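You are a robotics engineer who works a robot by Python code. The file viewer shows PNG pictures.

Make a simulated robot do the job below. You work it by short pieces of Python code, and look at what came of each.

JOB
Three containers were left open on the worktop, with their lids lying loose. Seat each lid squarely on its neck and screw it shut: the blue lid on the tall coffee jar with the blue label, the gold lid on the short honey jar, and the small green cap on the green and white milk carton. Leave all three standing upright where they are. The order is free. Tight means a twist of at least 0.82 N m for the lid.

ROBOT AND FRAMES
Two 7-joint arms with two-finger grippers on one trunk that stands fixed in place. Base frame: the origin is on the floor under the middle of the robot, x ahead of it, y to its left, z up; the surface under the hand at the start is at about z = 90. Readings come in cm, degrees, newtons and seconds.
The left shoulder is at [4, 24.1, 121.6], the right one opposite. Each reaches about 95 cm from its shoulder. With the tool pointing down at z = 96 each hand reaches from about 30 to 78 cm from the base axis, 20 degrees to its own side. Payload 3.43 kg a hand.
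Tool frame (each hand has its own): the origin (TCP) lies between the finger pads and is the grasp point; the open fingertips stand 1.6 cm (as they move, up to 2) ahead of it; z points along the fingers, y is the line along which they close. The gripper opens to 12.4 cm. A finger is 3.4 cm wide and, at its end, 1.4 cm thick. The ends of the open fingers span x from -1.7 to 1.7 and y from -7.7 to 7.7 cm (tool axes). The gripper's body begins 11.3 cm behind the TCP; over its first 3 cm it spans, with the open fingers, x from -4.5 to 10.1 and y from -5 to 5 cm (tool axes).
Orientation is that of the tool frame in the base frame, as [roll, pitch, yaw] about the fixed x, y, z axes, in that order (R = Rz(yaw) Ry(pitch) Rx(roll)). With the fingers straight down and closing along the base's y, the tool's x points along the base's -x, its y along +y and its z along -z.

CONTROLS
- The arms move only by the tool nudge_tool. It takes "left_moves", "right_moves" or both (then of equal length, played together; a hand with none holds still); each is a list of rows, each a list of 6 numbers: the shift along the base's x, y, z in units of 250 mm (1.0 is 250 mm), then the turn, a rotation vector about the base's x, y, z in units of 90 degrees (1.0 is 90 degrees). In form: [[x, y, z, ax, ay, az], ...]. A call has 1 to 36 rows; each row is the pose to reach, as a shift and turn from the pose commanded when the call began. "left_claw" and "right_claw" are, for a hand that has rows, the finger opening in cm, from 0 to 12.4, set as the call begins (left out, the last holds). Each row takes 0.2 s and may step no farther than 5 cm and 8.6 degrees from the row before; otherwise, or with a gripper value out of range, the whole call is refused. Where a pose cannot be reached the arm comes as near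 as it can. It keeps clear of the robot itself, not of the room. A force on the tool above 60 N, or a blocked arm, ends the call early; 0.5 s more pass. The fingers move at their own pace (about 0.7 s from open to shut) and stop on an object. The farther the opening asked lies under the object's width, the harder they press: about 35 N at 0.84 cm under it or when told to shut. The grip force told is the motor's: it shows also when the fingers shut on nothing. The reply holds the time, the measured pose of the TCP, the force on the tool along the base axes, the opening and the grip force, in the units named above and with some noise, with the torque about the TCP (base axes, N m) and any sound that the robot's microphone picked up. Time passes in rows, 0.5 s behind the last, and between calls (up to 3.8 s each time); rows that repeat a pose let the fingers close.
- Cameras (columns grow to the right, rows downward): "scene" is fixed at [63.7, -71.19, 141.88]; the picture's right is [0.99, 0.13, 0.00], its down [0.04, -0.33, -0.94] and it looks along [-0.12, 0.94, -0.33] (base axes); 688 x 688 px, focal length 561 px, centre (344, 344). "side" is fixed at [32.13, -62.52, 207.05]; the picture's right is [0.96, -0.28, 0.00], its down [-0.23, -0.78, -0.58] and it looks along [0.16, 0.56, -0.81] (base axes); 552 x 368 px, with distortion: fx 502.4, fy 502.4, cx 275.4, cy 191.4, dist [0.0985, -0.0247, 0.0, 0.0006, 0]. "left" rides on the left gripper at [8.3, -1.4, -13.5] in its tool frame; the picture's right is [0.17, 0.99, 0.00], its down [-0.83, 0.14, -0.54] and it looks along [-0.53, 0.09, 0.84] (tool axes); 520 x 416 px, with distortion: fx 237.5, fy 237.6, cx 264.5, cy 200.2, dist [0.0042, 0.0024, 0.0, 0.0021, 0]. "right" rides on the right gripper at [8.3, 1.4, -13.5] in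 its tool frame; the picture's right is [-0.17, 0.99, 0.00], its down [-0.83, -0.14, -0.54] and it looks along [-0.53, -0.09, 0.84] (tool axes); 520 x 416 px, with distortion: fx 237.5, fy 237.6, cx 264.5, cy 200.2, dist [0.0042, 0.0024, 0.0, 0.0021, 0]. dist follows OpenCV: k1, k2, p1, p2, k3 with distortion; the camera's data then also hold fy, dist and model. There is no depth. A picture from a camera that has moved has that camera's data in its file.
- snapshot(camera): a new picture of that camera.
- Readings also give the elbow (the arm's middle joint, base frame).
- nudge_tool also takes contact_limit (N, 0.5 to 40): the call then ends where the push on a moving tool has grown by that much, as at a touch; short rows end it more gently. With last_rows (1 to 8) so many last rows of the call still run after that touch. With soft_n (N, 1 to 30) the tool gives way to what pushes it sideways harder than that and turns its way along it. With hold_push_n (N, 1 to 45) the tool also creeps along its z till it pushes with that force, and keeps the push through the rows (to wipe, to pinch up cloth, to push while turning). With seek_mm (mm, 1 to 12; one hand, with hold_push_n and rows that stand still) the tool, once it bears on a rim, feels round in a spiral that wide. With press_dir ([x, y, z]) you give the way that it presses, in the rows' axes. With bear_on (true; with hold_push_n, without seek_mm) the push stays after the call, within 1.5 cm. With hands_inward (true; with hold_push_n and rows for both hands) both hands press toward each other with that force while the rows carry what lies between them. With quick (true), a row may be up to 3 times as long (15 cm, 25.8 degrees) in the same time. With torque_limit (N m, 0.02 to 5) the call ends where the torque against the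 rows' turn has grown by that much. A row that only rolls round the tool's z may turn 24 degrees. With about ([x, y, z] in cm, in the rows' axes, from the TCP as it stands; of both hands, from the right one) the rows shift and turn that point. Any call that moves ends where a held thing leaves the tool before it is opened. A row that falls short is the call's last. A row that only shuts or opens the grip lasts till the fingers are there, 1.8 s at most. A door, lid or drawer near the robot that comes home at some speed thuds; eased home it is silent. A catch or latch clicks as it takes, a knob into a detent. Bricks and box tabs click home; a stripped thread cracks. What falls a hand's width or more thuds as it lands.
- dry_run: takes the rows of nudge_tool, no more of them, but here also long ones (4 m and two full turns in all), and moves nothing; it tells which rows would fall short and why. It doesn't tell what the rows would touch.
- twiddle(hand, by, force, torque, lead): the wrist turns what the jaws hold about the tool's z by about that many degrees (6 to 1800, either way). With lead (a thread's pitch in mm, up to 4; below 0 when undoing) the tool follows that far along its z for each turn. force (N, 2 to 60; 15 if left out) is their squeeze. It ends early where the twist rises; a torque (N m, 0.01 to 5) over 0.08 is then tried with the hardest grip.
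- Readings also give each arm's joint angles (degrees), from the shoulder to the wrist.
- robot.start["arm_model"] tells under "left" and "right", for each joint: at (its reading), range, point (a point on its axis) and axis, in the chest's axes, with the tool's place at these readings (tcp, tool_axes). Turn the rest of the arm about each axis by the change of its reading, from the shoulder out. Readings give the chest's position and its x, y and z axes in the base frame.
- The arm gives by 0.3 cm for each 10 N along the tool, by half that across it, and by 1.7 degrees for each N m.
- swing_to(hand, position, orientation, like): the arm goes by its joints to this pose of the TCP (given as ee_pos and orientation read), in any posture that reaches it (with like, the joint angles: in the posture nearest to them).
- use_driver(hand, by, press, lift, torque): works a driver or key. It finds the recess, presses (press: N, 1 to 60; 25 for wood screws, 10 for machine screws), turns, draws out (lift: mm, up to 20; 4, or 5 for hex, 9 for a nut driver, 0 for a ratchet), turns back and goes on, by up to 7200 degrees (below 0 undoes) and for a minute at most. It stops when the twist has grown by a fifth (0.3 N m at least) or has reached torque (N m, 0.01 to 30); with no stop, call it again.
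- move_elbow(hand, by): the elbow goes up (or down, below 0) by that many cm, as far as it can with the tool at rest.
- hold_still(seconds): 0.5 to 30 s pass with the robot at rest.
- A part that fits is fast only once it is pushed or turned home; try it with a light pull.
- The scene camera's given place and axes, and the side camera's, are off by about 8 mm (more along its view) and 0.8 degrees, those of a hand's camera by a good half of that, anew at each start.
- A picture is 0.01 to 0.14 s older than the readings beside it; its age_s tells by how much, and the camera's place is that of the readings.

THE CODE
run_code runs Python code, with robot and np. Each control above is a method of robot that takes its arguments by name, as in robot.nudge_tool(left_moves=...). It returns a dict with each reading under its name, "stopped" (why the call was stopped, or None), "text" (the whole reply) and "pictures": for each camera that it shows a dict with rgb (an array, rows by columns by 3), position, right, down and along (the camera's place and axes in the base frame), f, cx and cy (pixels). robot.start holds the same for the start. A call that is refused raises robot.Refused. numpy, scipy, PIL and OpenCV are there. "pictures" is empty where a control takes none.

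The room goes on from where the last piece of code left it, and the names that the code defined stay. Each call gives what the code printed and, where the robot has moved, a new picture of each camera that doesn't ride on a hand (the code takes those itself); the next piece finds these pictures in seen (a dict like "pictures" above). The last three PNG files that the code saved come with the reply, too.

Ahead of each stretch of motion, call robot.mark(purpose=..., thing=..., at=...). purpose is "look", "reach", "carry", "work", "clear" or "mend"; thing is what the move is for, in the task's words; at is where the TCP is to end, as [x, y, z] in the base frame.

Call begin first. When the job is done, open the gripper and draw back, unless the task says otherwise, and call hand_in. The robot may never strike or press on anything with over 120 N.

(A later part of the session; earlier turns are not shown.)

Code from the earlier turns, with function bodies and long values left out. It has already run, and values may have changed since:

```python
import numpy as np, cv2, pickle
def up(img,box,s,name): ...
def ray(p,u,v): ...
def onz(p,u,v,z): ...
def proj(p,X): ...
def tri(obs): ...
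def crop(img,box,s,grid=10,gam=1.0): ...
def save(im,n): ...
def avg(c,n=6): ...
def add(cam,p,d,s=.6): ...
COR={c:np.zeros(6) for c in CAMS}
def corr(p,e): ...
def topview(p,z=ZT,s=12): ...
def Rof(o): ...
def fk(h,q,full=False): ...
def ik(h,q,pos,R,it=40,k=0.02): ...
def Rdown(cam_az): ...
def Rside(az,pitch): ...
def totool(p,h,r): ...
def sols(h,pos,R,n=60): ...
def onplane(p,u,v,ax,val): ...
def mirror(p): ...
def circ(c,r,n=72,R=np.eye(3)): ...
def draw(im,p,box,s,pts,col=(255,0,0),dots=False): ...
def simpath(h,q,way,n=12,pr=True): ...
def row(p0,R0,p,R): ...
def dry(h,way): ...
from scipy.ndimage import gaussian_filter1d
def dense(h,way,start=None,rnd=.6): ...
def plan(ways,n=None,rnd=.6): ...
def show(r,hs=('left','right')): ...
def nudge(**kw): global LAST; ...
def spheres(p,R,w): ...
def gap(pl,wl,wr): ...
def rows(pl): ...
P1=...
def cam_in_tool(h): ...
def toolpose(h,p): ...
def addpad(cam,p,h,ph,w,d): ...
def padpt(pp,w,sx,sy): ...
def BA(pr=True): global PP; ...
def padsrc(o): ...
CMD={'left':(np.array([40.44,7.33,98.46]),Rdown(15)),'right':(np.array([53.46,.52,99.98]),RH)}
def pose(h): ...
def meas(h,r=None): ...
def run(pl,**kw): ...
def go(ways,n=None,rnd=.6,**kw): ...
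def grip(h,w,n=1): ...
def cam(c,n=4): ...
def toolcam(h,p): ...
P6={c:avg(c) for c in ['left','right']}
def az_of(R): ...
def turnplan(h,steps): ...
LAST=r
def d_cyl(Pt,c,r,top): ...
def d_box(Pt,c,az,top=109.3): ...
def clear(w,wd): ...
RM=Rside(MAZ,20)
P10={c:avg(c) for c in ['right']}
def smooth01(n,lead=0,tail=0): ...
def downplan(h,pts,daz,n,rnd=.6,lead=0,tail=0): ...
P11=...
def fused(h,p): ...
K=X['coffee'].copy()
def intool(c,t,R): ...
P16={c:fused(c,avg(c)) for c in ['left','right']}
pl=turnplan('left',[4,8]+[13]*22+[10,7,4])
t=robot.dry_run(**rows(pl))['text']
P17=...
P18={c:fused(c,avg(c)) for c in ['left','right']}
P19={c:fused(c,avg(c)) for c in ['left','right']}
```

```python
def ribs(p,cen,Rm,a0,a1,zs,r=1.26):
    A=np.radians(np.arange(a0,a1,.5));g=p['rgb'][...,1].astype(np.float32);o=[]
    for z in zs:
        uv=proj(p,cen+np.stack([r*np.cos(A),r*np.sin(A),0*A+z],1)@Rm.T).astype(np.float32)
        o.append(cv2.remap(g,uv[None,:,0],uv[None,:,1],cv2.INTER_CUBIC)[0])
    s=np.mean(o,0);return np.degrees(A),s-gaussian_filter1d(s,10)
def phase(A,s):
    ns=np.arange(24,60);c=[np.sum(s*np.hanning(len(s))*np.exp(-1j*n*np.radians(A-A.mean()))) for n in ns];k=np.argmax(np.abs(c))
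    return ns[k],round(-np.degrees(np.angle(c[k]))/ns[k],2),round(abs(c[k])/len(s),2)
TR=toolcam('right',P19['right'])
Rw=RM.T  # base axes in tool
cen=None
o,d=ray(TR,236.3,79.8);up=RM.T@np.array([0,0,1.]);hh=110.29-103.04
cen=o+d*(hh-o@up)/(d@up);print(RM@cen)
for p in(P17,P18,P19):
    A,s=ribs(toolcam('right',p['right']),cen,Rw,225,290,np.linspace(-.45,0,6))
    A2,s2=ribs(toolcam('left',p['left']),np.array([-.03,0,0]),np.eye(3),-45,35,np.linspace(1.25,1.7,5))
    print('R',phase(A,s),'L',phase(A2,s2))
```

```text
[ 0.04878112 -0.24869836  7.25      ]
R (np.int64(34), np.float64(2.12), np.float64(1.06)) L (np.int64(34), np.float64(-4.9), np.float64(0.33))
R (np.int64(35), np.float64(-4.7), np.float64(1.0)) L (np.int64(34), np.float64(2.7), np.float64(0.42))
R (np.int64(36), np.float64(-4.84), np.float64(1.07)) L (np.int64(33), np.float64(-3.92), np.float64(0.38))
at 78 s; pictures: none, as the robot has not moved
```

```python
robot.mark(purpose='work',thing='green cap',at=[67.08,5.52,112.15])
r=grip('left',3.3)
p=CMD['left'][0].copy();m=meas('left')[0];print(p,m)
p[2]+=0.66-(m[2]-111.47)
r=go({'left':[(p,Rdown(-108))]})
P20={c:fused(c,avg(c)) for c in ['left','right']}
save(crop(P20['right']['rgb'],(140,0,340,140),6,gam=.7),'r.png')
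TL=toolcam('left',P20['left']);box=(220,150,330,240);im=crop(TL['rgb'],box,9,gam=.6)
for z in(.3,1.25):draw(im,TL,box,9,circ([0,0,z],1.27),dots=True)
save(im,'l.png')
```

```text
t 79.3 stopped: None
left [67.04, 5.49, 111.49] [179.8, -0.1, -139.3] F [-0.4, -0.2, -0.1] T [0.01, 0.02, -0.02] w 3.24 g 0.1 q [109.4, 3.2, -108.3, 42.8, -102.3, 114.2, -139.9] el [39.04, 23.17, 132.94]
right [67.12, 5.52, 103.0] [178.6, -69.8, 68.0] F [0.9, -0.6, -5.1] T [0.01, -0.04, -0.05] w 6.04 g 33.9 q [67.0, 29.8, -70.9, 85.7, -89.4, 33.9, -40.8] el [34.92, -39.93, 109.61]
left_mean force : [0.69, -0.3, 0.1]
right_mean force : [-1.3, 0.95, -5.22]
left joints allow a turn about the tool's z of : [30.0, -320.0]
left meas [ 67.04   5.47 111.49] z axis lean [-0.16  0.15  0.  ]
[ 67.04886742   5.49614376 111.56759365] [ 67.04151514   5.46870733 111.48747282]
t 81.0 stopped: None
left [67.08, 5.51, 112.1] [179.7, 0.0, -107.0] F [0.6, 0.1, -0.2] T [-0.03, 0.0, 0.0] w 3.24 g 0.0 q [109.5, 2.7, -107.7, 41.5, -103.2, 115.8, -109.0] el [38.83, 22.83, 133.11]
right [67.11, 5.53, 103.0] [178.4, -69.9, 68.2] F [1.4, -0.8, -5.6] T [-0.06, 0.0, 0.04] w 6.04 g 33.9 q [67.0, 29.8, -71.0, 85.8, -89.5, 33.8, -40.7] el [34.92, -39.93, 109.61]
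left joints allow a turn about the tool's z of : [60.0, -290.0]
left meas [ 67.1    5.45 112.11] z axis lean [-0.36  0.07  0.  ]
at 81 s; pictures: scene, side, r.png, l.png
```

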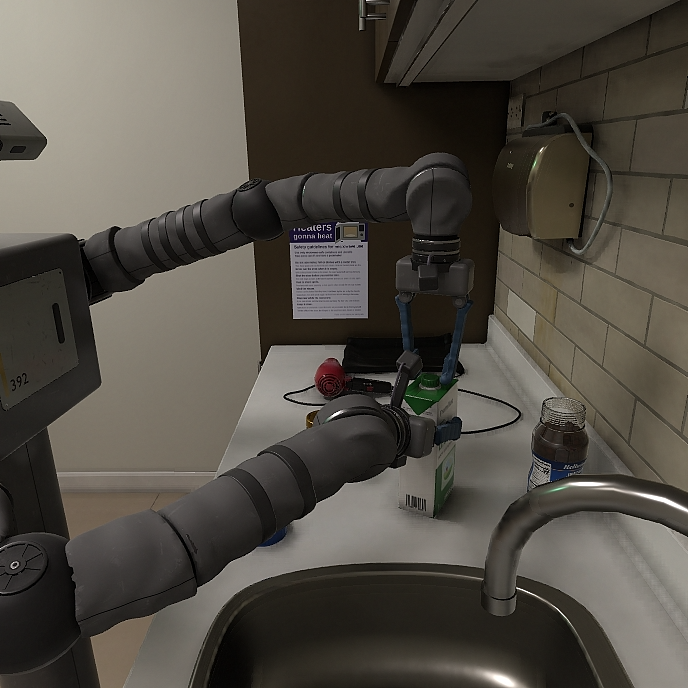

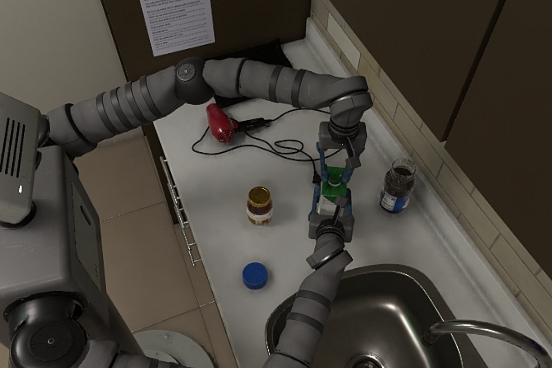

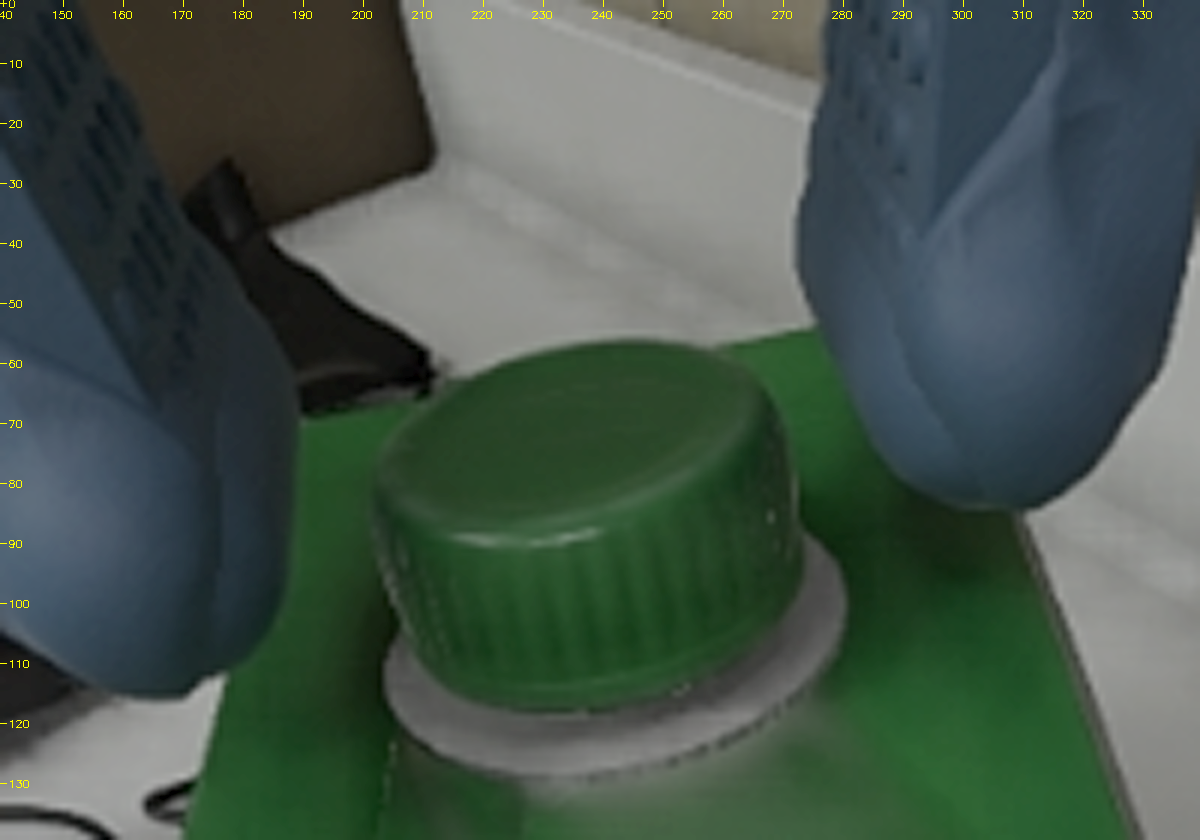

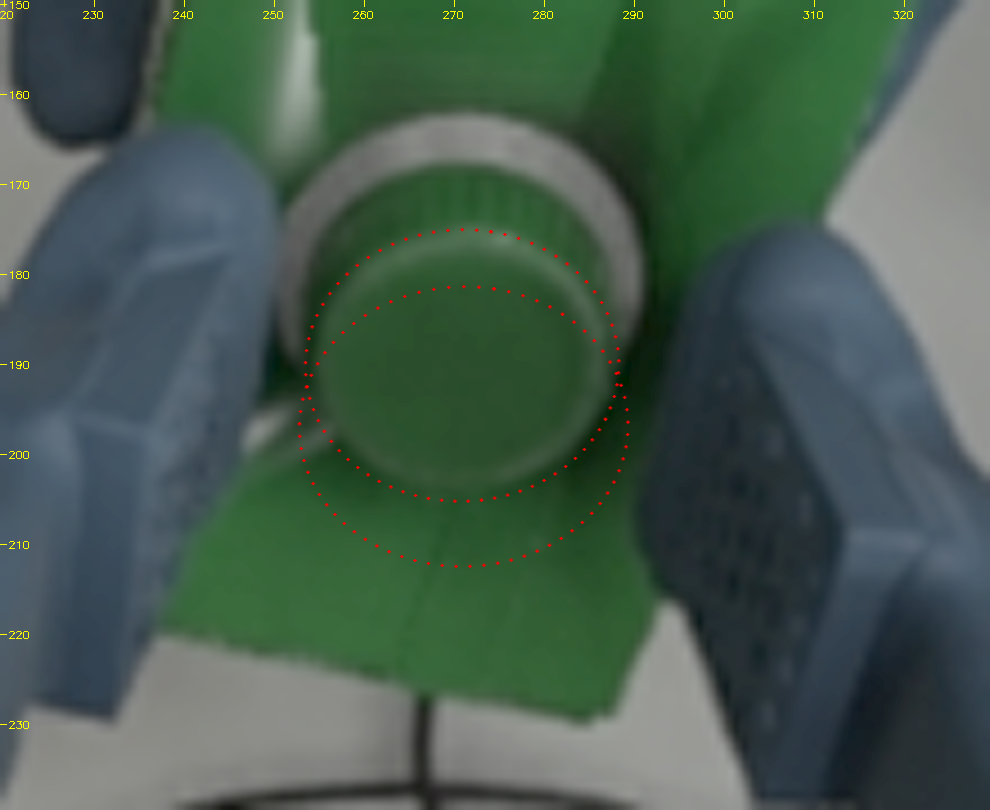

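```python
r=grip('left',1.25)
P21={c:fused(c,avg(c)) for c in ['left','right']}
save(crop(P21['right']['rgb'],(140,0,340,140),6,gam=.7),'r.png')
def ribR(p):
    A,s=ribs(toolcam('right',p['right']),cen,Rw,225,280,np.linspace(-.45,0,6));n=35
    c=np.sum(s*np.hanning(len(s))*np.exp(-1j*n*np.radians(A-252)));return round(-np.degrees(np.angle(c))/n,2)
print([ribR(p) for p in(P17,P18,P19,P20,P21)])
```

```text
t 81.7 stopped: None
left [67.12, 5.41, 112.31] [179.7, 0.0, -107.0] F [-0.9, 1.2, 5.0] T [0.0, 0.0, -0.01] w 1.26 g 0.1 q [109.7, 2.6, -107.8, 41.2, -103.2, 116.0, -109.3] el [38.98, 22.56, 133.1]
right [67.12, 5.52, 103.0] [178.6, -69.9, 67.9] F [2.2, 0.0, -5.4] T [0.2, -0.01, -0.15] w 6.04 g 33.5 q [67.0, 29.8, -71.0, 85.7, -89.4, 33.8, -40.8] el [34.92, -39.93, 109.61]
left_mean force : [-0.05, 0.19, 2.33]
right_mean force : [1.15, -0.35, -4.91]
left joints allow a turn about the tool's z of : [60.0, -290.0]
left meas [ 67.08   5.41 112.39] z axis lean [-0.29  0.05  0.  ]
[np.float64(-3.06), np.float64(0.52), np.float64(0.48), np.float64(1.48), np.float64(1.54)]
at 82 s; pictures: scene, side, r.png
```

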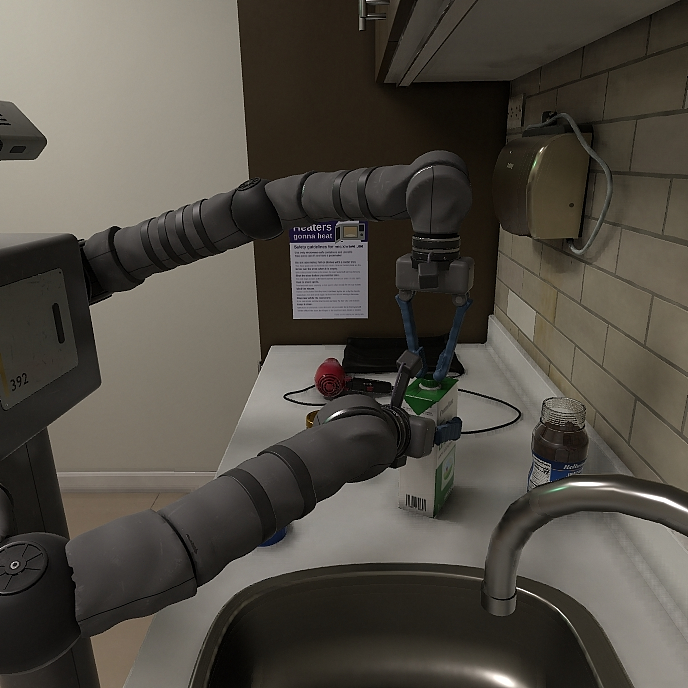

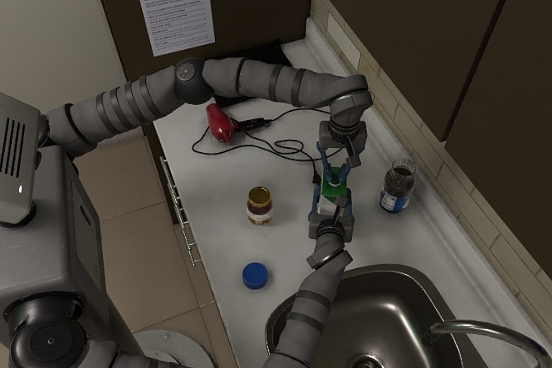

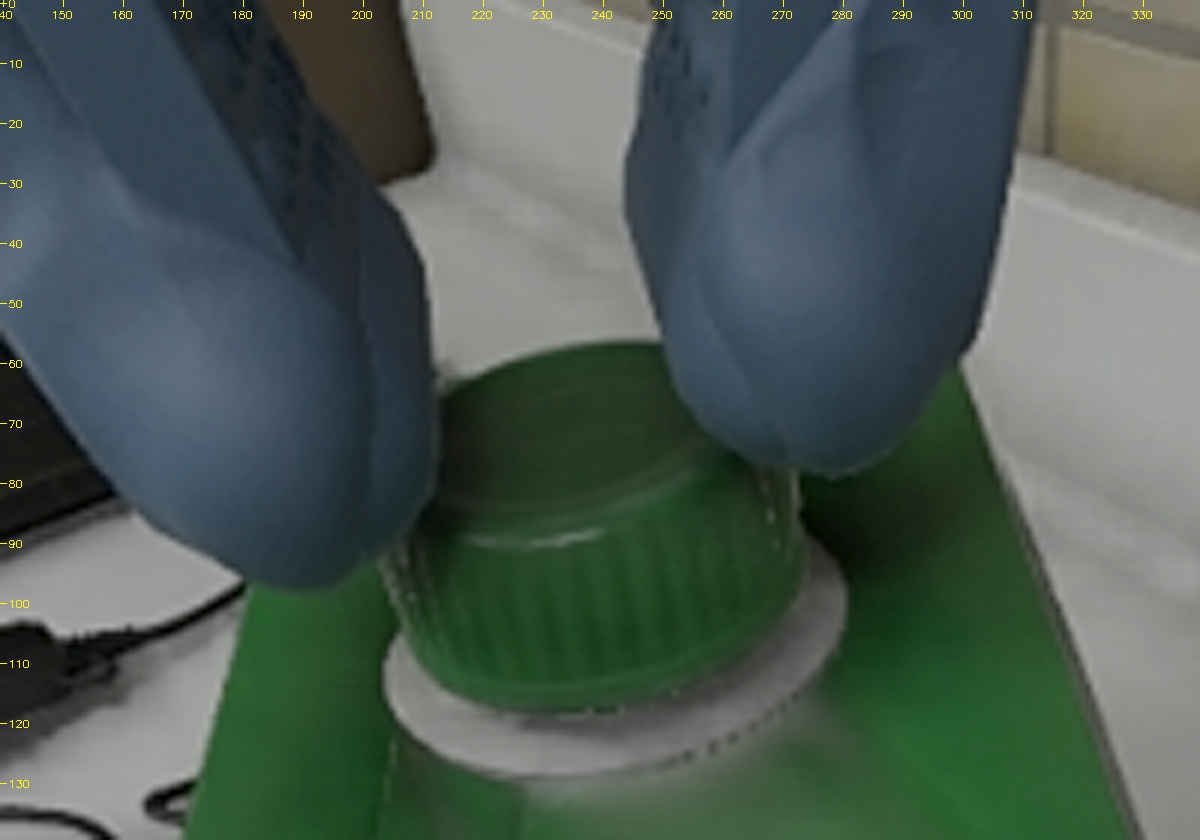

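```python
robot.mark(purpose='mend',thing='green cap',at=[67.08,5.52,111.96])
r=grip('left',3.0)
m=meas('left')[0];p=CMD['left'][0].copy();p[2]+=111.96-(m[2]+112.11)/2
r=run({'left':[(p,CMD['left'][1])]})
P22={c:fused(c,avg(c)) for c in ['right']}
r=grip('left',2.0)
P23={c:fused(c,avg(c)) for c in ['right']}
save(crop(P23['right']['rgb'],(140,0,340,140),6,gam=.7),'r.png')
```

```text
t 82.7 stopped: None
left [67.01, 5.45, 112.08] [179.7, 0.0, -107.0] F [0.6, 0.7, -0.3] T [-0.04, 0.01, -0.01] w 3.08 g 0.1 q [109.5, 2.8, -107.7, 41.5, -103.2, 115.7, -108.9] el [38.96, 22.65, 132.93]
right [67.1, 5.53, 103.0] [178.6, -69.9, 68.2] F [0.6, -0.1, -5.2] T [-0.02, -0.01, 0.01] w 6.04 g 34.2 q [67.0, 29.8, -71.0, 85.8, -89.5, 33.8, -40.7] el [34.92, -39.93, 109.61]
left_mean force : [-0.65, 0.63, 3.29]
right_mean force : [1.79, -0.47, -5.34]
left joints allow a turn about the tool's z of : [60.0, -290.0]
left meas [ 67.05   5.46 112.12] z axis lean [-0.33  0.05  0.  ]
t 83.2 stopped: None
left [67.11, 5.51, 111.9] [179.7, 0.0, -107.0] F [0.2, -0.4, -0.2] T [0.0, 0.06, 0.01] w 3.08 g 0.0 q [109.4, 2.8, -107.7, 41.6, -103.2, 115.6, -108.8] el [38.96, 22.65, 132.93]
right [67.1, 5.53, 103.0] [178.7, -69.9, 68.1] F [0.5, 0.1, -4.2] T [-0.01, 0.0, -0.03] w 6.04 g 33.7 q [67.0, 29.8, -71.0, 85.8, -89.4, 33.9, -40.8] el [34.92, -39.93, 109.61]
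left joints allow a turn about the tool's z of : [60.0, -290.0]
left meas [ 67.08   5.43 111.97] z axis lean [-0.3   0.03  0.  ]
t 88.3 stopped: None
left [67.18, 5.65, 112.35] [179.9, 0.1, -106.9] F [-0.9, 0.4, 7.7] T [-0.01, -0.07, -0.01] w 1.9 g 0.0 q [109.8, 3.0, -107.6, 41.9, -103.2, 115.6, -108.7] el [38.63, 23.14, 133.07]
right [67.1, 5.53, 103.0] [178.7, -69.9, 68.0] F [0.9, -0.6, -4.7] T [-0.05, 0.02, 0.02] w 6.04 g 33.9 q [67.0, 29.8, -71.0, 85.7, -89.4, 33.9, -40.8] el [34.92, -39.93, 109.61]
left_mean force : [-0.29, 0.25, 6.59]
right_mean force : [1.35, -0.64, -5.43]
left joints allow a turn about the tool's z of : [60.0, -290.0]
left meas [ 67.11   5.55 112.36] z axis lean [-0.06  0.04  0.  ]
at 88 s; pictures: scene, side, r.png
```

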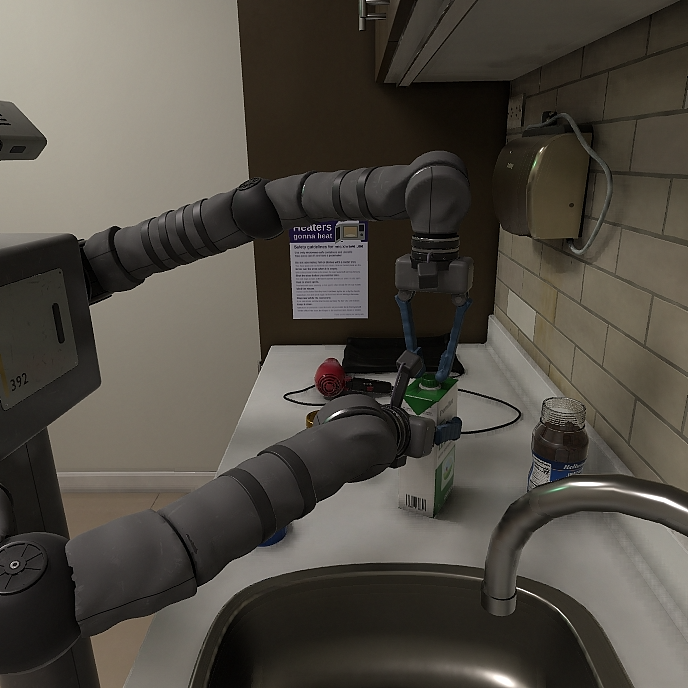

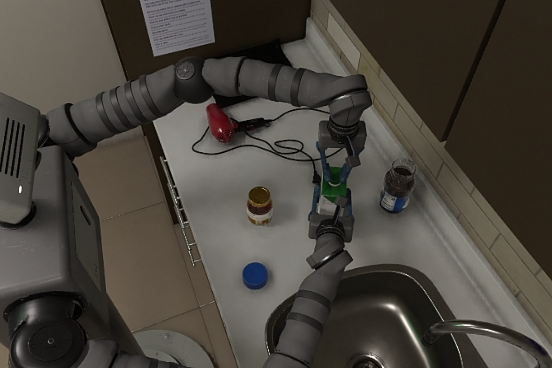

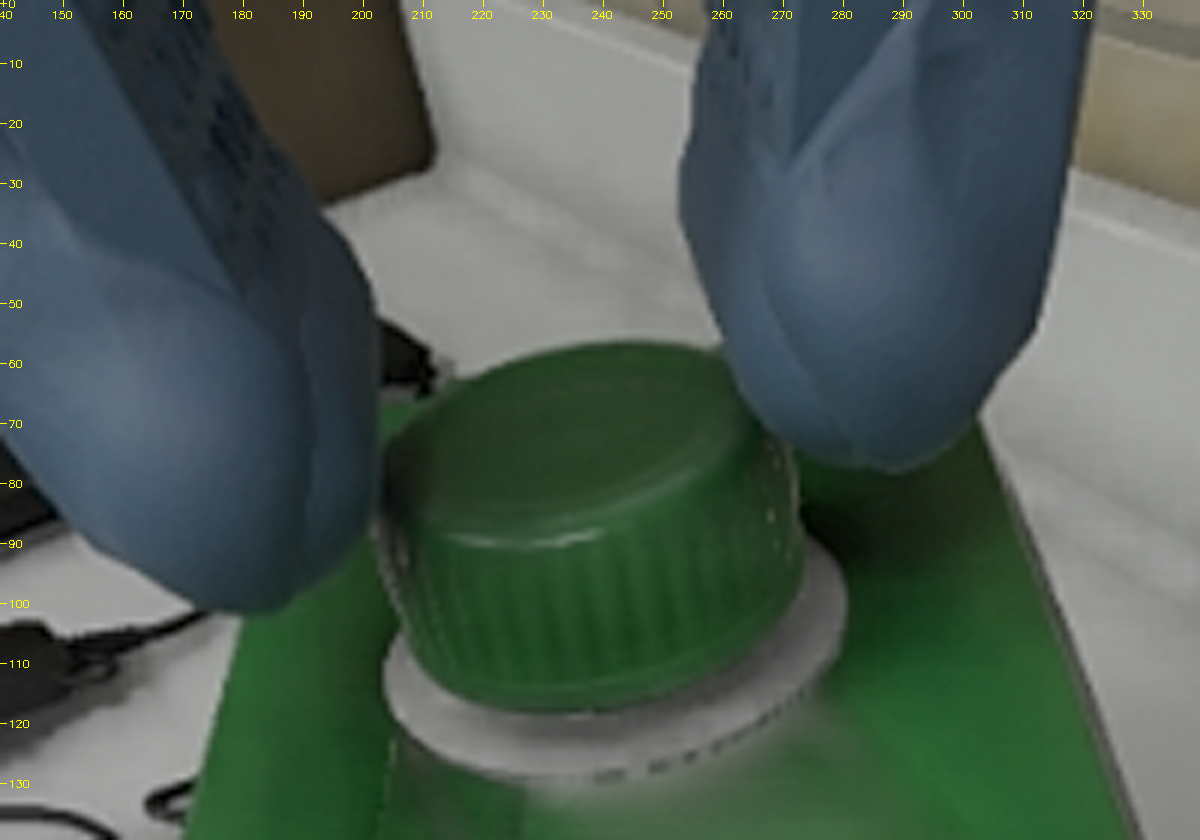

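```python
def seam(Pk,pts,x=1.2):
    t,R=toolpose('left',Pk['left']);ct=intool(corr(Pk['right'],COR['right']),t,R)
    return np.array([onplane(ct,140+a/6-.5,b/6-.5,0,x) for a,b in pts])[:,1:].round(2)
print(seam(P21,[(170,20),(305,268),(350,310),(368,370),(372,430),(368,500),(358,560),(335,585),(305,591)]))
print(seam(P21,[(735,20),(735,160),(708,230),(703,280),(720,340),(760,410),(790,468),(830,474)]))
print('cap',seam(P20,[(372,500),(385,450),(770,385),(790,450),(803,560),(398,630)],0))
print('cap',seam(P21,[(372,500),(385,450),(770,385),(790,450),(803,560),(398,630)],0))
print('cap',seam(P23,[(372,500),(385,450),(770,385),(790,450),(803,560),(398,630)],0))
def rect(Pk,x,s=150):
    t,R=toolpose('left',Pk['left']);c=corr(Pk['right'],COR['right'])
    ys=np.arange(3.5,-3.5,-1/s);zs=np.arange(-.3,3,1/s);ZZ,YY=np.meshgrid(zs,ys,indexing='ij')
    uv=proj(c,t+np.stack([0*YY.ravel()+x,YY.ravel(),ZZ.ravel()],1)@R.T).reshape(*ZZ.shape,2).astype(np.float32)
    im=cv2.remap(c['rgb'],uv[...,0],uv[...,1],cv2.INTER_CUBIC);im=np.clip(im*2.2,0,255).astype(np.uint8)
    for y in np.arange(-3,3.1,.5):
        for z in np.arange(0,3,.5): cv2.circle(im,(int((3.5-y)*s),int((z+.3)*s)),1,(255,255,0),-1)
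    return im
save(np.vstack([rect(P21,1.2),rect(P20,1.2)]),'a.png')
```

```text
[[ 1.17 -0.65]
 [ 0.97  0.32]
 [ 0.83  0.53]
 [ 0.84  0.8 ]
 [ 0.92  1.08]
 [ 1.06  1.41]
 [ 1.23  1.71]
 [ 1.4   1.82]
 [ 1.57  1.81]]
[[-1.19 -0.22]
 [-1.12  0.29]
 [-0.95  0.54]
 [-0.89  0.75]
 [-0.93  1.03]
 [-1.09  1.41]
 [-1.21  1.75]
 [-1.43  1.83]]
cap [[ 1.27  1.69]
 [ 1.09  1.42]
 [-1.27  1.54]
 [-1.35  1.95]
 [-1.35  2.68]
 [ 1.39  2.54]]
cap [[ 1.23  1.96]
 [ 1.05  1.69]
 [-1.3   1.82]
 [-1.38  2.22]
 [-1.38  2.95]
 [ 1.35  2.8 ]]
Traceback (most recent call last):
  File "code44", line 9, in <module>
    print('cap',seam(P23,[(372,500),(385,450),(770,385),(790,450),(803,560),(398,630)],0))
                ~~~~^^^^^^^^^^^^^^^^^^^^^^^^^^^^^^^^^^^^^^^^^^^^^^^^^^^^^^^^^^^^^^^^^^^^^
  File "code44", line 3, in seam
    t,R=toolpose('left',Pk['left']);ct=intool(corr(Pk['right'],COR['right']),t,R)
                        ~~^^^^^^^^
KeyError: 'left'
at 88 s; pictures: none, as the robot has not moved
```

```python
def rect(Pk,x,s=150,Y=3.5):
    t,R=toolpose('left',Pk['left']);c=corr(Pk['right'],COR['right'])
    ys=np.arange(Y,-Y,-1/s);zs=np.arange(-.6,2.6,1/s);ZZ,YY=np.meshgrid(zs,ys,indexing='ij')
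    uv=proj(c,t+np.stack([0*YY.ravel()+x,YY.ravel(),ZZ.ravel()],1)@R.T).reshape(*ZZ.shape,2).astype(np.float32)
    im=cv2.remap(c['rgb'],uv[...,0],uv[...,1],cv2.INTER_CUBIC);im=np.clip(im*2.2,0,255).astype(np.uint8)
    for y in np.arange(-5,5.1,.5):
        for z in np.arange(0,3,.5): cv2.circle(im,(int((Y-y)*s),int((z+.6)*s)),2 if z==0 or y==0 else 1,(255,255,0),-1)
    return im
save(np.vstack([rect(P17,1.2),rect(P20,1.2)]),'a.png')
def enh(im,g=2.8): return np.clip(im.astype(float)*g,0,255).astype(np.uint8)
save(np.hstack([crop(enh(P10['right']['rgb']),(225,0,315,100),7),crop(enh(P6['right']['rgb']),(290,40,370,140),7)]),'b.png')
save(np.hstack([crop(enh(P1['right']['rgb']),(110,95,170,150),11),crop(enh(P11['right']['rgb']),(325,140,385,195),11)]),'c.png')
```

```text
at 88 s; pictures: a.png, b.png, c.png
```

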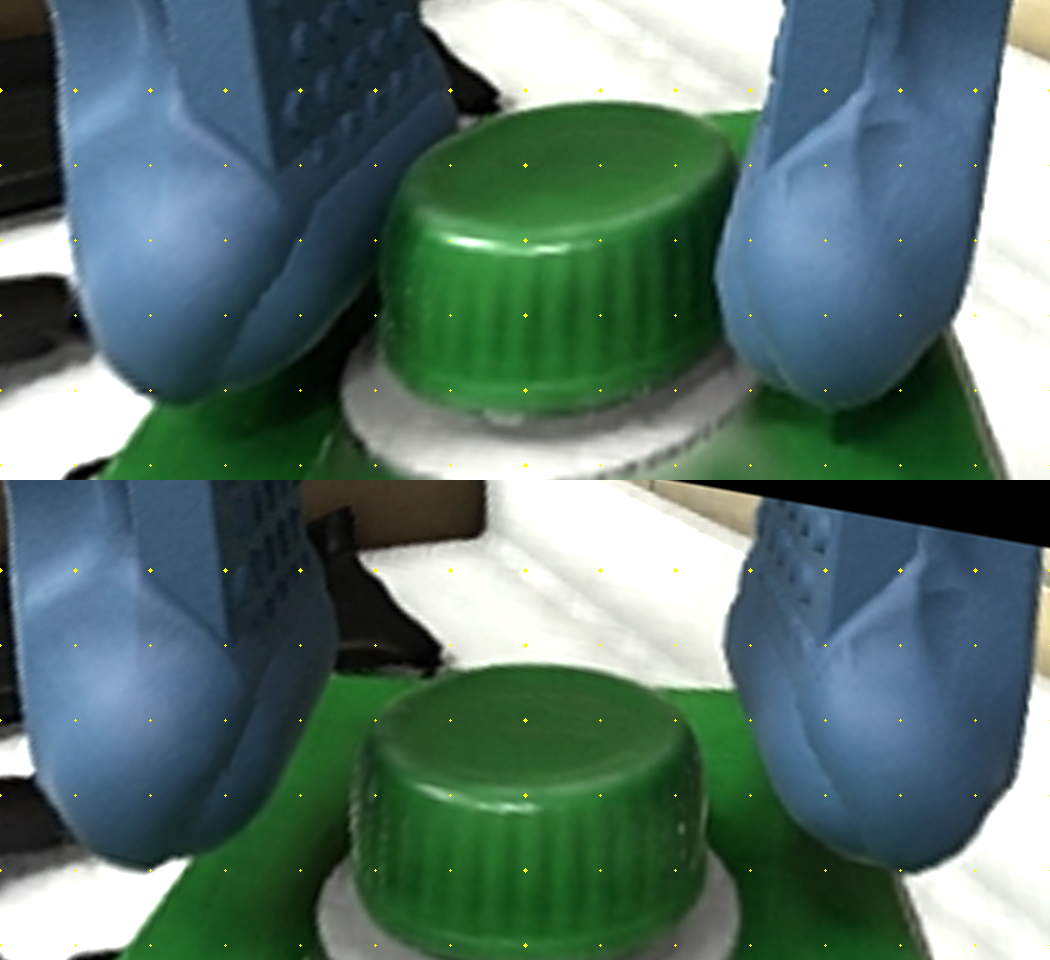

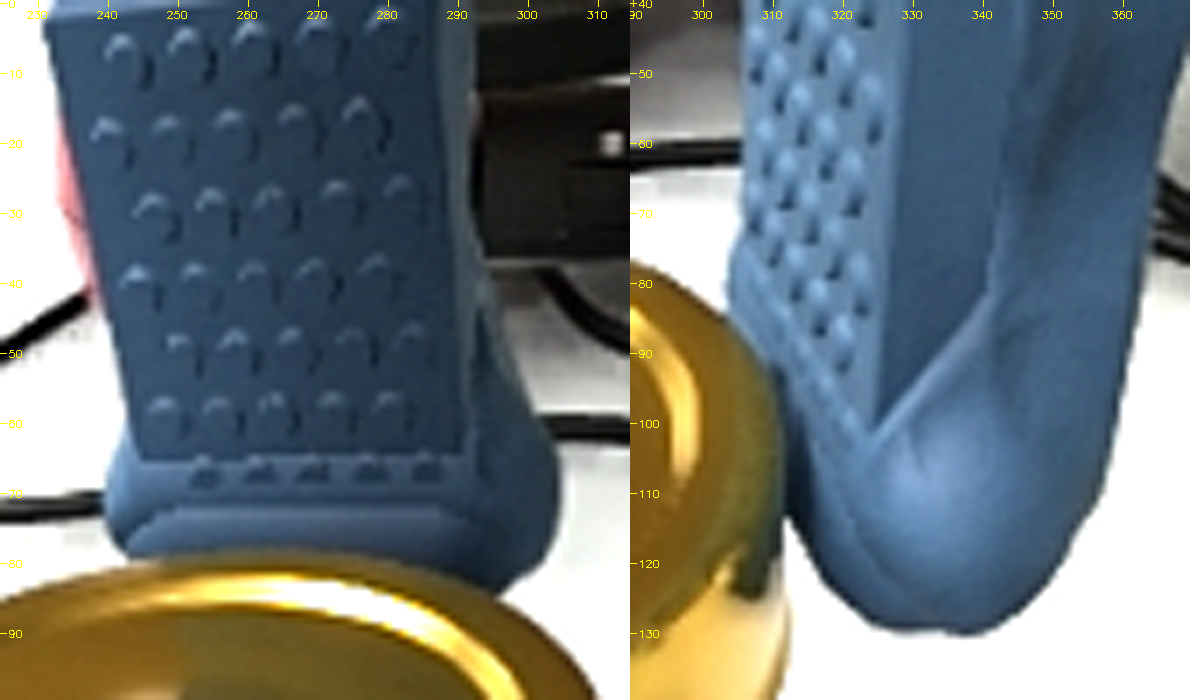

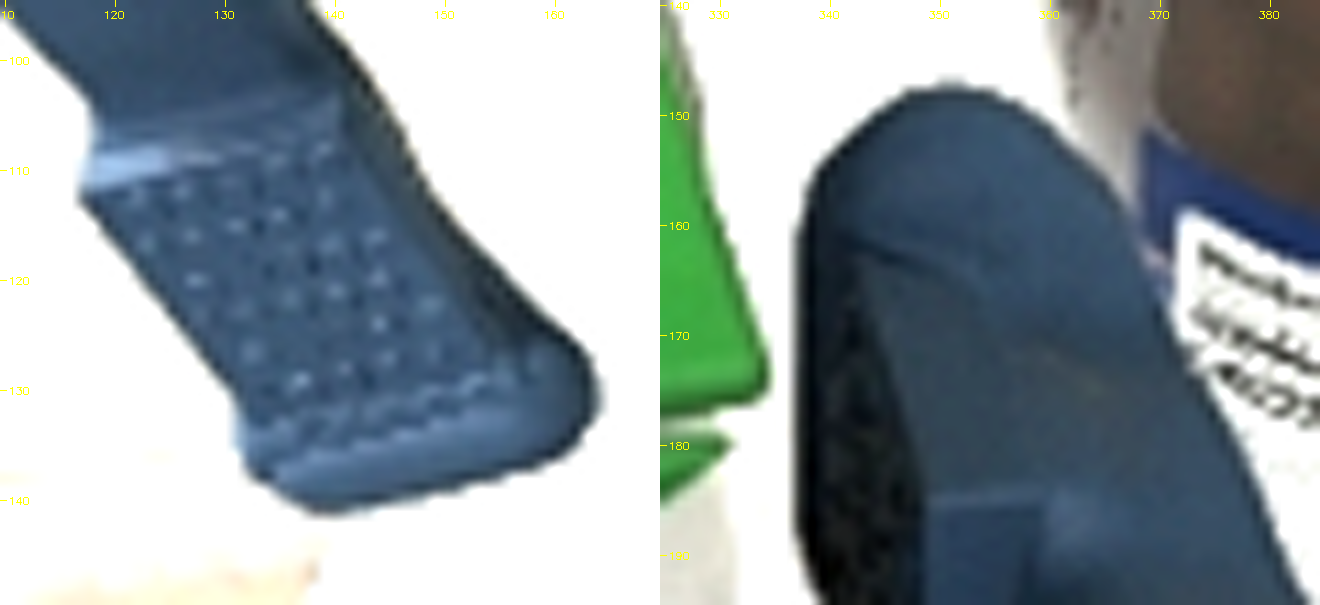

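```python
robot.mark(purpose='mend',thing='green cap',at=[67.08,5.5,111.76])
p=CMD['left'][0].copy();Rg=CMD['left'][1]
r=run({'left':[(p,Rg),(p,Rg),(p-[0,0,.07],Rg),(p-[0,0,.2],Rg)]},left_claw=3.0)
r=grip('left',1.25)
P24={c:fused(c,avg(c)) for c in ['left','right']}
save(crop(P24['right']['rgb'],(140,0,340,140),6,gam=.7),'r.png');print(ribR(P24))
```

```text
t 89.9 stopped: None
left [67.0, 5.61, 111.79] [179.9, 0.1, -106.9] F [0.4, -0.1, -1.1] T [-0.02, 0.0, 0.01] w 3.02 g 0.0 q [109.3, 3.3, -107.4, 42.6, -103.3, 114.9, -107.9] el [38.94, 23.34, 132.99]
right [67.1, 5.53, 103.0] [178.7, -69.9, 68.0] F [-0.1, -0.6, -5.3] T [-0.01, -0.02, -0.02] w 6.04 g 33.8 q [67.0, 29.8, -71.0, 85.8, -89.5, 33.9, -40.7] el [34.92, -39.93, 109.61]
left joints allow a turn about the tool's z of : [60.0, -290.0]
left meas [ 67.05   5.54 111.81] z axis lean [-0.11  0.02  0.  ]
t 90.7 stopped: None
left [67.01, 5.61, 111.76] [179.9, 0.1, -106.9] F [-1.3, 0.3, -0.2] T [-0.04, -0.01, -0.05] w 2.69 g 34.6 q [109.3, 3.3, -107.4, 42.6, -103.3, 114.9, -107.9] el [38.94, 23.34, 132.99]
right [67.1, 5.53, 103.0] [178.7, -69.9, 68.0] F [1.4, 0.0, -5.6] T [0.04, 0.04, -0.01] w 6.04 g 34.2 q [67.0, 29.8, -71.0, 85.8, -89.5, 33.9, -40.7] el [34.92, -39.93, 109.61]
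left_mean force : [-0.33, 0.3, -0.05]
right_mean force : [0.4, -0.4, -5.01]
left joints allow a turn about the tool's z of : [60.0, -290.0]
left meas [ 67.06   5.54 111.79] z axis lean [-0.11  0.02  0.  ]
1.51
at 91 s; pictures: scene, side, r.png
```

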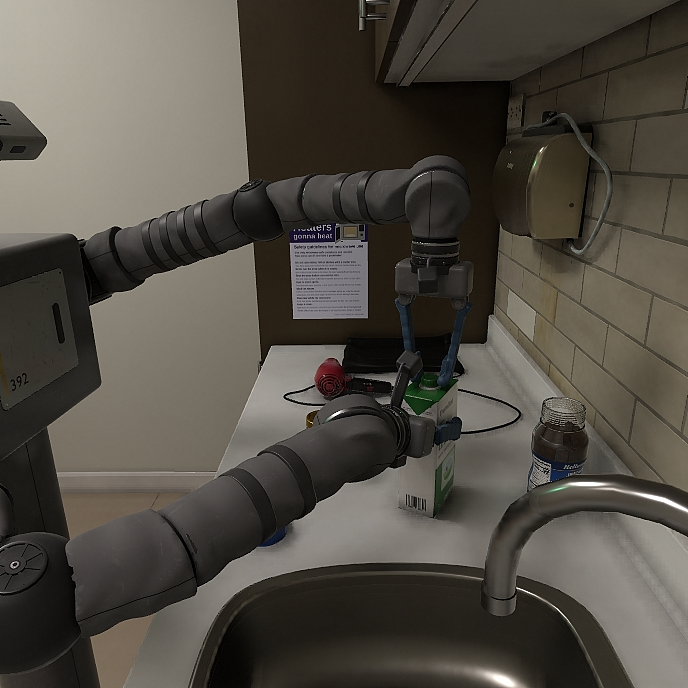

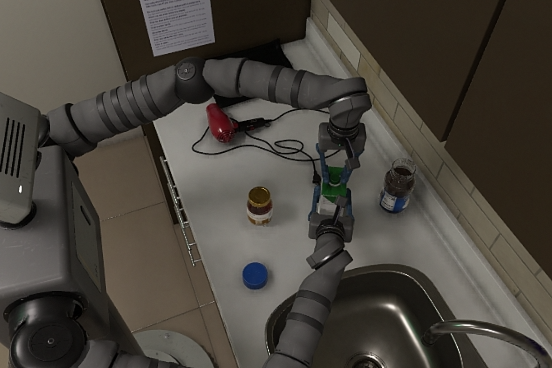

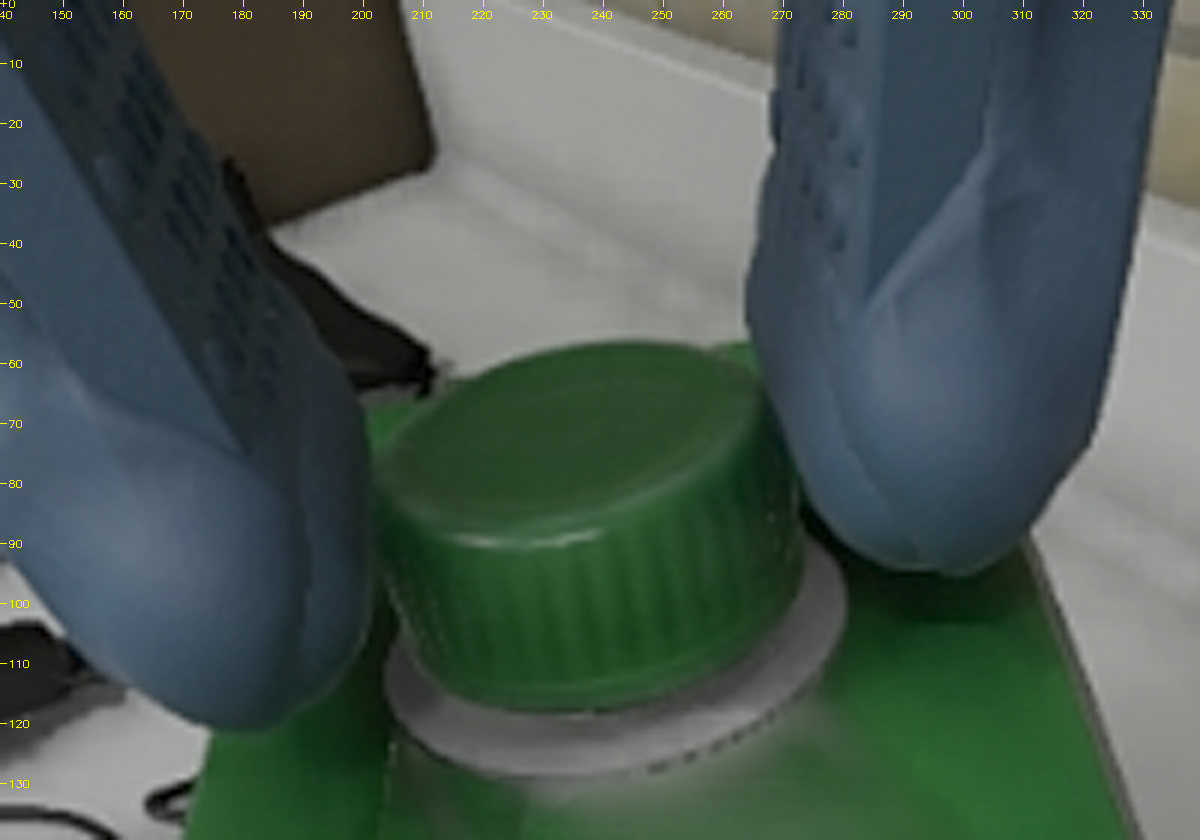

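```python
robot.mark(purpose='work',thing='green cap',at=[67.08,5.5,111.4])
p,Rg=CMD['left'];a0=az_of(Rg)
LOG=[]
def rec(r):
    Pk={c:avg(c) for c in ['right']};T=(r['left_wrist_torque'][2]-r['right_wrist_torque'][2])/2
    LOG.append((r['left_orientation'][2],round(T,3),r['left_width'],ribR(Pk),r['left_contact_force'][2],round(meas('left')[0][2],2)));print('>>',LOG[-1]);return T
pl={'left':[(p-[0,0,dz],Rdown(a0-a)) for dz,a in [(.2,.3),(.4,.8),(.5,1.6),(.5,2.8),(.5,4),(.5,5.2),(.5,6.4),(.5,7.5)]]}
r=run(pl,torque_limit=1.05);T=rec(r)
for i in range(3):
    if T>=.87 or r['stopped']: break
    r=run(turnplan('left',[1.6]*5),torque_limit=max(.15,1.02-T));T=rec(r)
print(LOG)
```

```text
t 93.4 stopped: None
left [67.02, 5.66, 111.76] [-179.9, -0.1, -112.4] F [2.2, -0.9, 10.0] T [0.0, 0.04, 0.91] w 2.71 g 34.5 q [109.4, 3.4, -107.6, 42.7, -102.9, 114.6, -113.2] el [38.94, 23.34, 132.99]
right [67.13, 5.56, 103.0] [178.6, -70.0, 66.7] F [-2.7, 2.7, -5.7] T [-0.06, 0.05, -0.86] w 6.04 g 34.2 q [67.4, 30.2, -72.0, 86.8, -92.1, 32.0, -36.2] el [35.02, -39.56, 109.85]
left joints allow a turn about the tool's z of : [50.0, -290.0]
left meas [ 67.06   5.57 111.83] z axis lean [-0.01 -0.14  0.  ]
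>> (-112.4, 0.885, 2.71, np.float64(0.09), 10.0, np.float64(111.83))
[(-112.4, 0.885, 2.71, np.float64(0.09), 10.0, np.float64(111.83))]
at 93 s; pictures: scene, side
```

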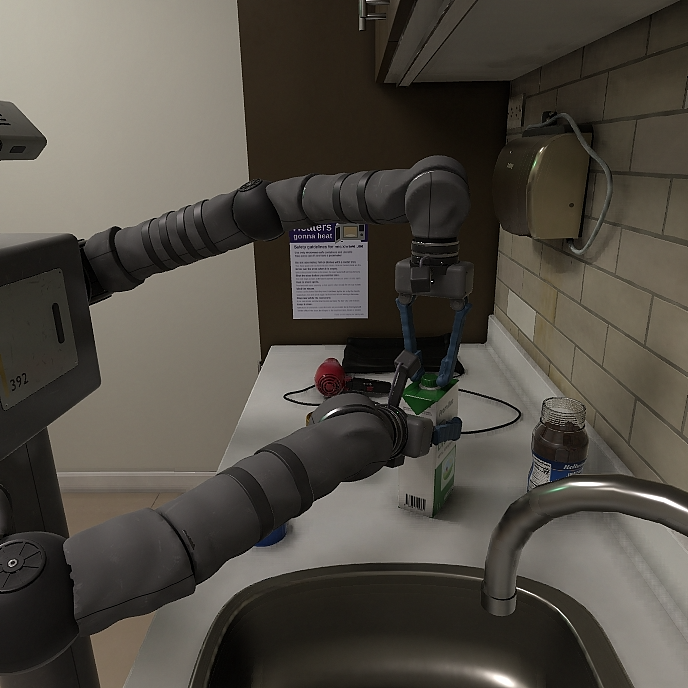

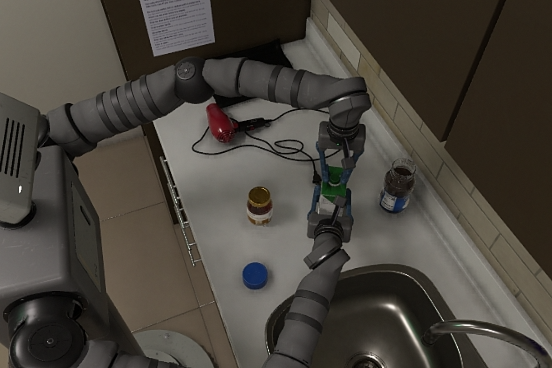

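```python
p,Rg=CMD['left'];a0=az_of(Rg)
r=run({'left':[(p-[0,0,.06],Rdown(a0-.4)),(p-[0,0,.12],Rdown(a0-.8))]});T=rec(r)
P25={c:fused(c,avg(c)) for c in ['left','right']}
save(crop(P25['right']['rgb'],(140,0,340,140),6,gam=.7),'r.png')
```

```text
t 94.2 stopped: None
left [67.11, 5.68, 111.68] [179.9, 0.0, -113.7] F [2.5, -1.6, 10.2] T [-0.04, -0.01, 0.72] w 2.71 g 35.0 q [109.4, 3.3, -107.7, 42.6, -102.8, 114.6, -114.6] el [39.03, 23.44, 132.88]
right [67.12, 5.56, 103.0] [178.6, -70.1, 66.6] F [-1.4, 3.1, -5.3] T [0.0, 0.03, -0.85] w 6.04 g 33.6 q [67.4, 30.2, -72.0, 86.8, -92.0, 32.0, -36.3] el [35.02, -39.56, 109.85]
left joints allow a turn about the tool's z of : [50.0, -290.0]
left meas [ 67.09   5.53 111.79] z axis lean [-0.05 -0.03  0.  ]
>> (-113.7, 0.785, 2.71, np.float64(0.28), 10.2, np.float64(111.79))
at 94 s; pictures: scene, side, r.png
```

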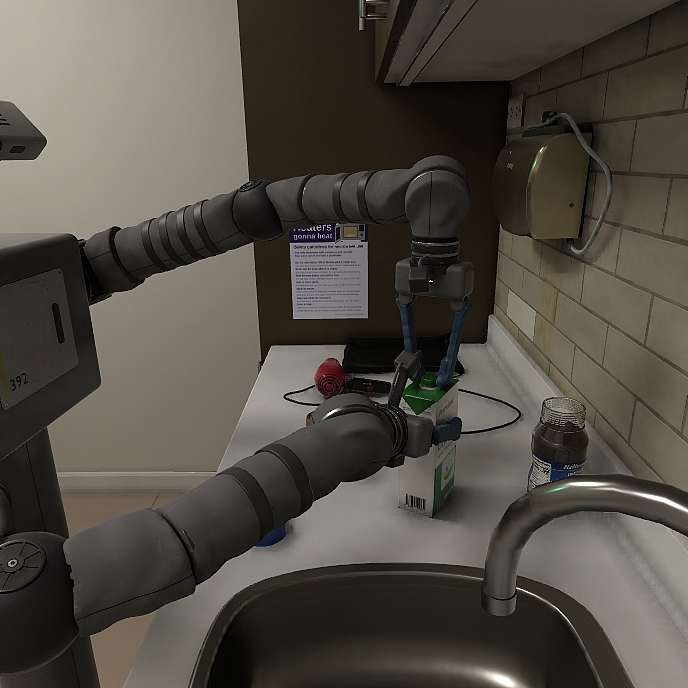

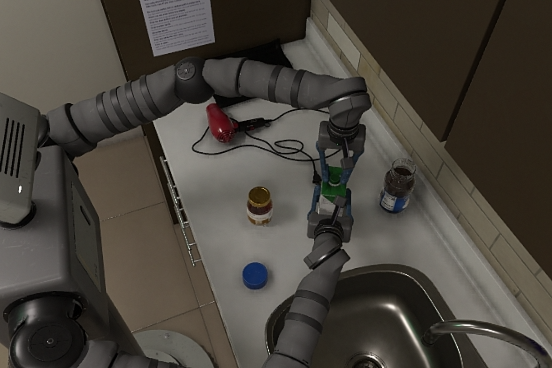

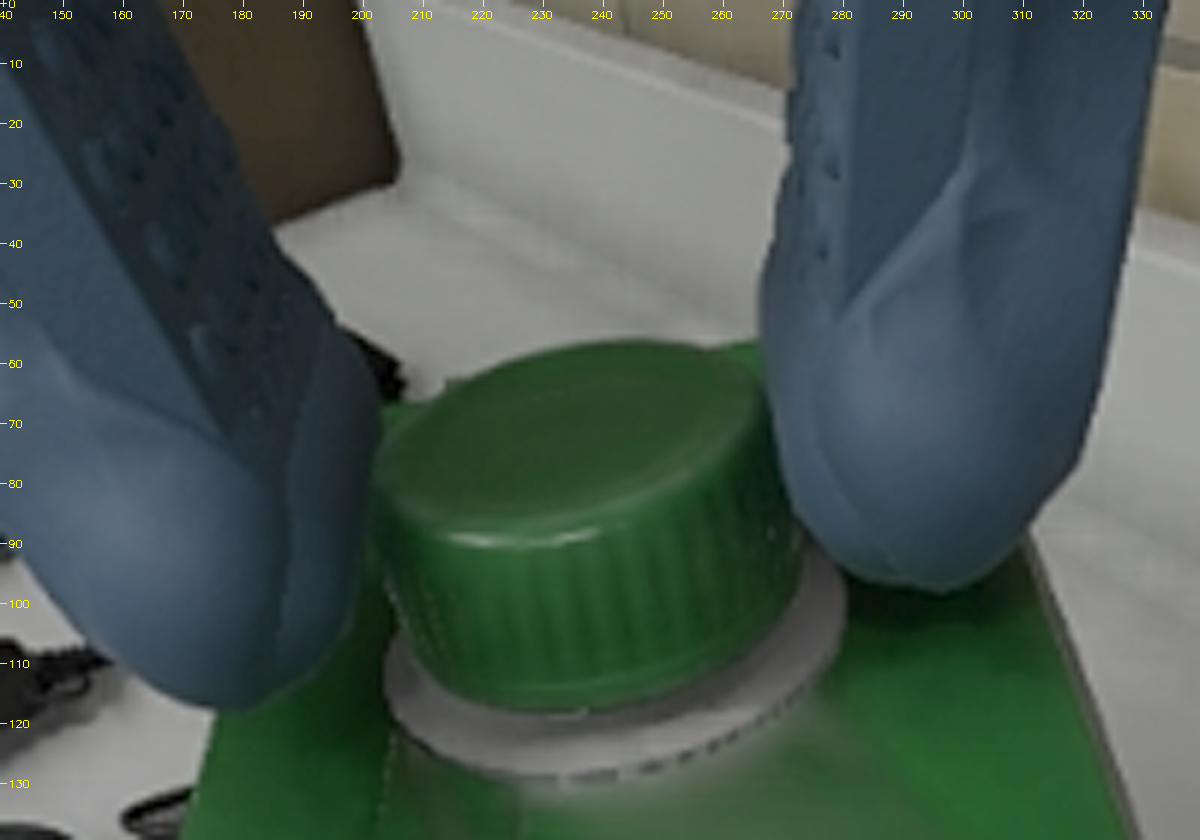

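```python
robot.mark(purpose='clear',thing='green cap',at=[67.1,5.5,116])
p,Rg=CMD['left'];a0=az_of(Rg);p2=p+[0,0,.62]
r=run({'left':[(p+[0,0,.35],Rdown(a0+1.5)),(p2,Rdown(a0+3))]},left_claw=9.6)
P26={c:fused(c,avg(c)) for c in ['left','right']};print(ribR(P26))
TRc=toolcam('right',P26['right']);box=(190,45,290,135);im=crop(TRc['rgb'],box,10,gam=.7)
for r_,z in[(1.29,.12),(1.31,-.8),(1.56,-1.05)]: draw(im,TRc,box,10,circ(cen+up*z,r_,R=Rw),dots=True)
save(im,'r.png')
gK=np.array([K[0],K[1],97.0])
for az in(-44,-47,-50):
    RK=Rside(az,19)
    w=[(p2+[0,1,5],Rdown(-105)),([70,19,111],Rside(-60,45)),(gK-RK[:,2]*14,RK),(gK,RK)]
    print(az,robot.dry_run(**rows({'left':w}))['text'])
    simpath('left',LAST['left_joint angles'],w)
```

```text
t 95.4 stopped: None
left [67.15, 5.63, 111.71] [179.8, -0.2, -112.1] F [0.3, -0.3, 0.1] T [0.01, -0.03, -0.01] w 9.57 g 0.0 q [109.3, 3.1, -107.9, 42.0, -102.7, 115.0, -113.5] el [38.71, 23.08, 132.96]
right [67.11, 5.55, 103.0] [178.7, -69.8, 68.0] F [0.8, 0.9, -5.4] T [0.01, 0.0, 0.01] w 6.04 g 33.8 q [67.0, 29.8, -71.0, 85.8, -89.4, 33.9, -40.8] el [35.04, -39.91, 109.2]
left joints allow a turn about the tool's z of : [60.0, -290.0]
left meas [ 67.09   5.52 111.73] z axis lean [-0.37 -0.1   0.  ]
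1.2
-44 every row is in reach
[ 67.    6.5 116.9] [ 113.    1. -110.   36. -103.  122. -114.] elbow [ 38.  22. 135.] err 0.0 0.0 min q6 115
[ 70  19 111] [ 90.  46. -78.  77. -90.  73. -53.] elbow [ 32.  48. 122.] err 0.0 0.0 min q6 73
[ 77.1  16.  101.6] [ 64.  43. -66.  78. -86.  27. -40.] elbow [ 30.  47. 110.] err 0.0 0.0 min q6 27
[86.6  6.8 97. ] [ 66.  15. -58.  39. -76.  34. -69.] elbow [ 38.  31. 109.] err 0.0 0.0 min q6 28
-47 every row is in reach
[ 67.    6.5 116.9] [ 113.    1. -110.   36. -103.  122. -114.] elbow [ 38.  22. 135.] err 0.0 0.0 min q6 115
[ 70  19 111] [ 90.  46. -78.  77. -90.  73. -53.] elbow [ 32.  48. 122.] err 0.0 0.0 min q6 73
[ 77.6  16.5 101.6] [ 63.  41. -63.  74. -79.  33. -53.] elbow [ 31.  46. 109.] err 0.0 0.0 min q6 33
[86.6  6.8 97. ] [ 68.  13. -57.  33. -73.  40. -80.] elbow [ 38.  30. 109.] err 0.0 0.0 min q6 33
-50 every row is in reach
[ 67.    6.5 116.9] [ 113.    1. -110.   36. -103.  122. -114.] elbow [ 38.  22. 135.] err 0.0 0.0 min q6 115
[ 70  19 111] [ 90.  46. -78.  77. -90.  73. -53.] elbow [ 32.  48. 122.] err 0.0 0.0 min q6 73
[ 78.1  16.9 101.6] [ 63.  39. -61.  68. -74.  39. -64.] elbow [ 32.  45. 109.] err 0.0 0.0 min q6 39
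[86.6  6.8 97. ] [ 70.  10. -56.  23. -69.  47. -90.] elbow [ 39.  28. 111.] err 0.0 0.0 min q6 39
at 95 s; pictures: scene, side, r.png
```

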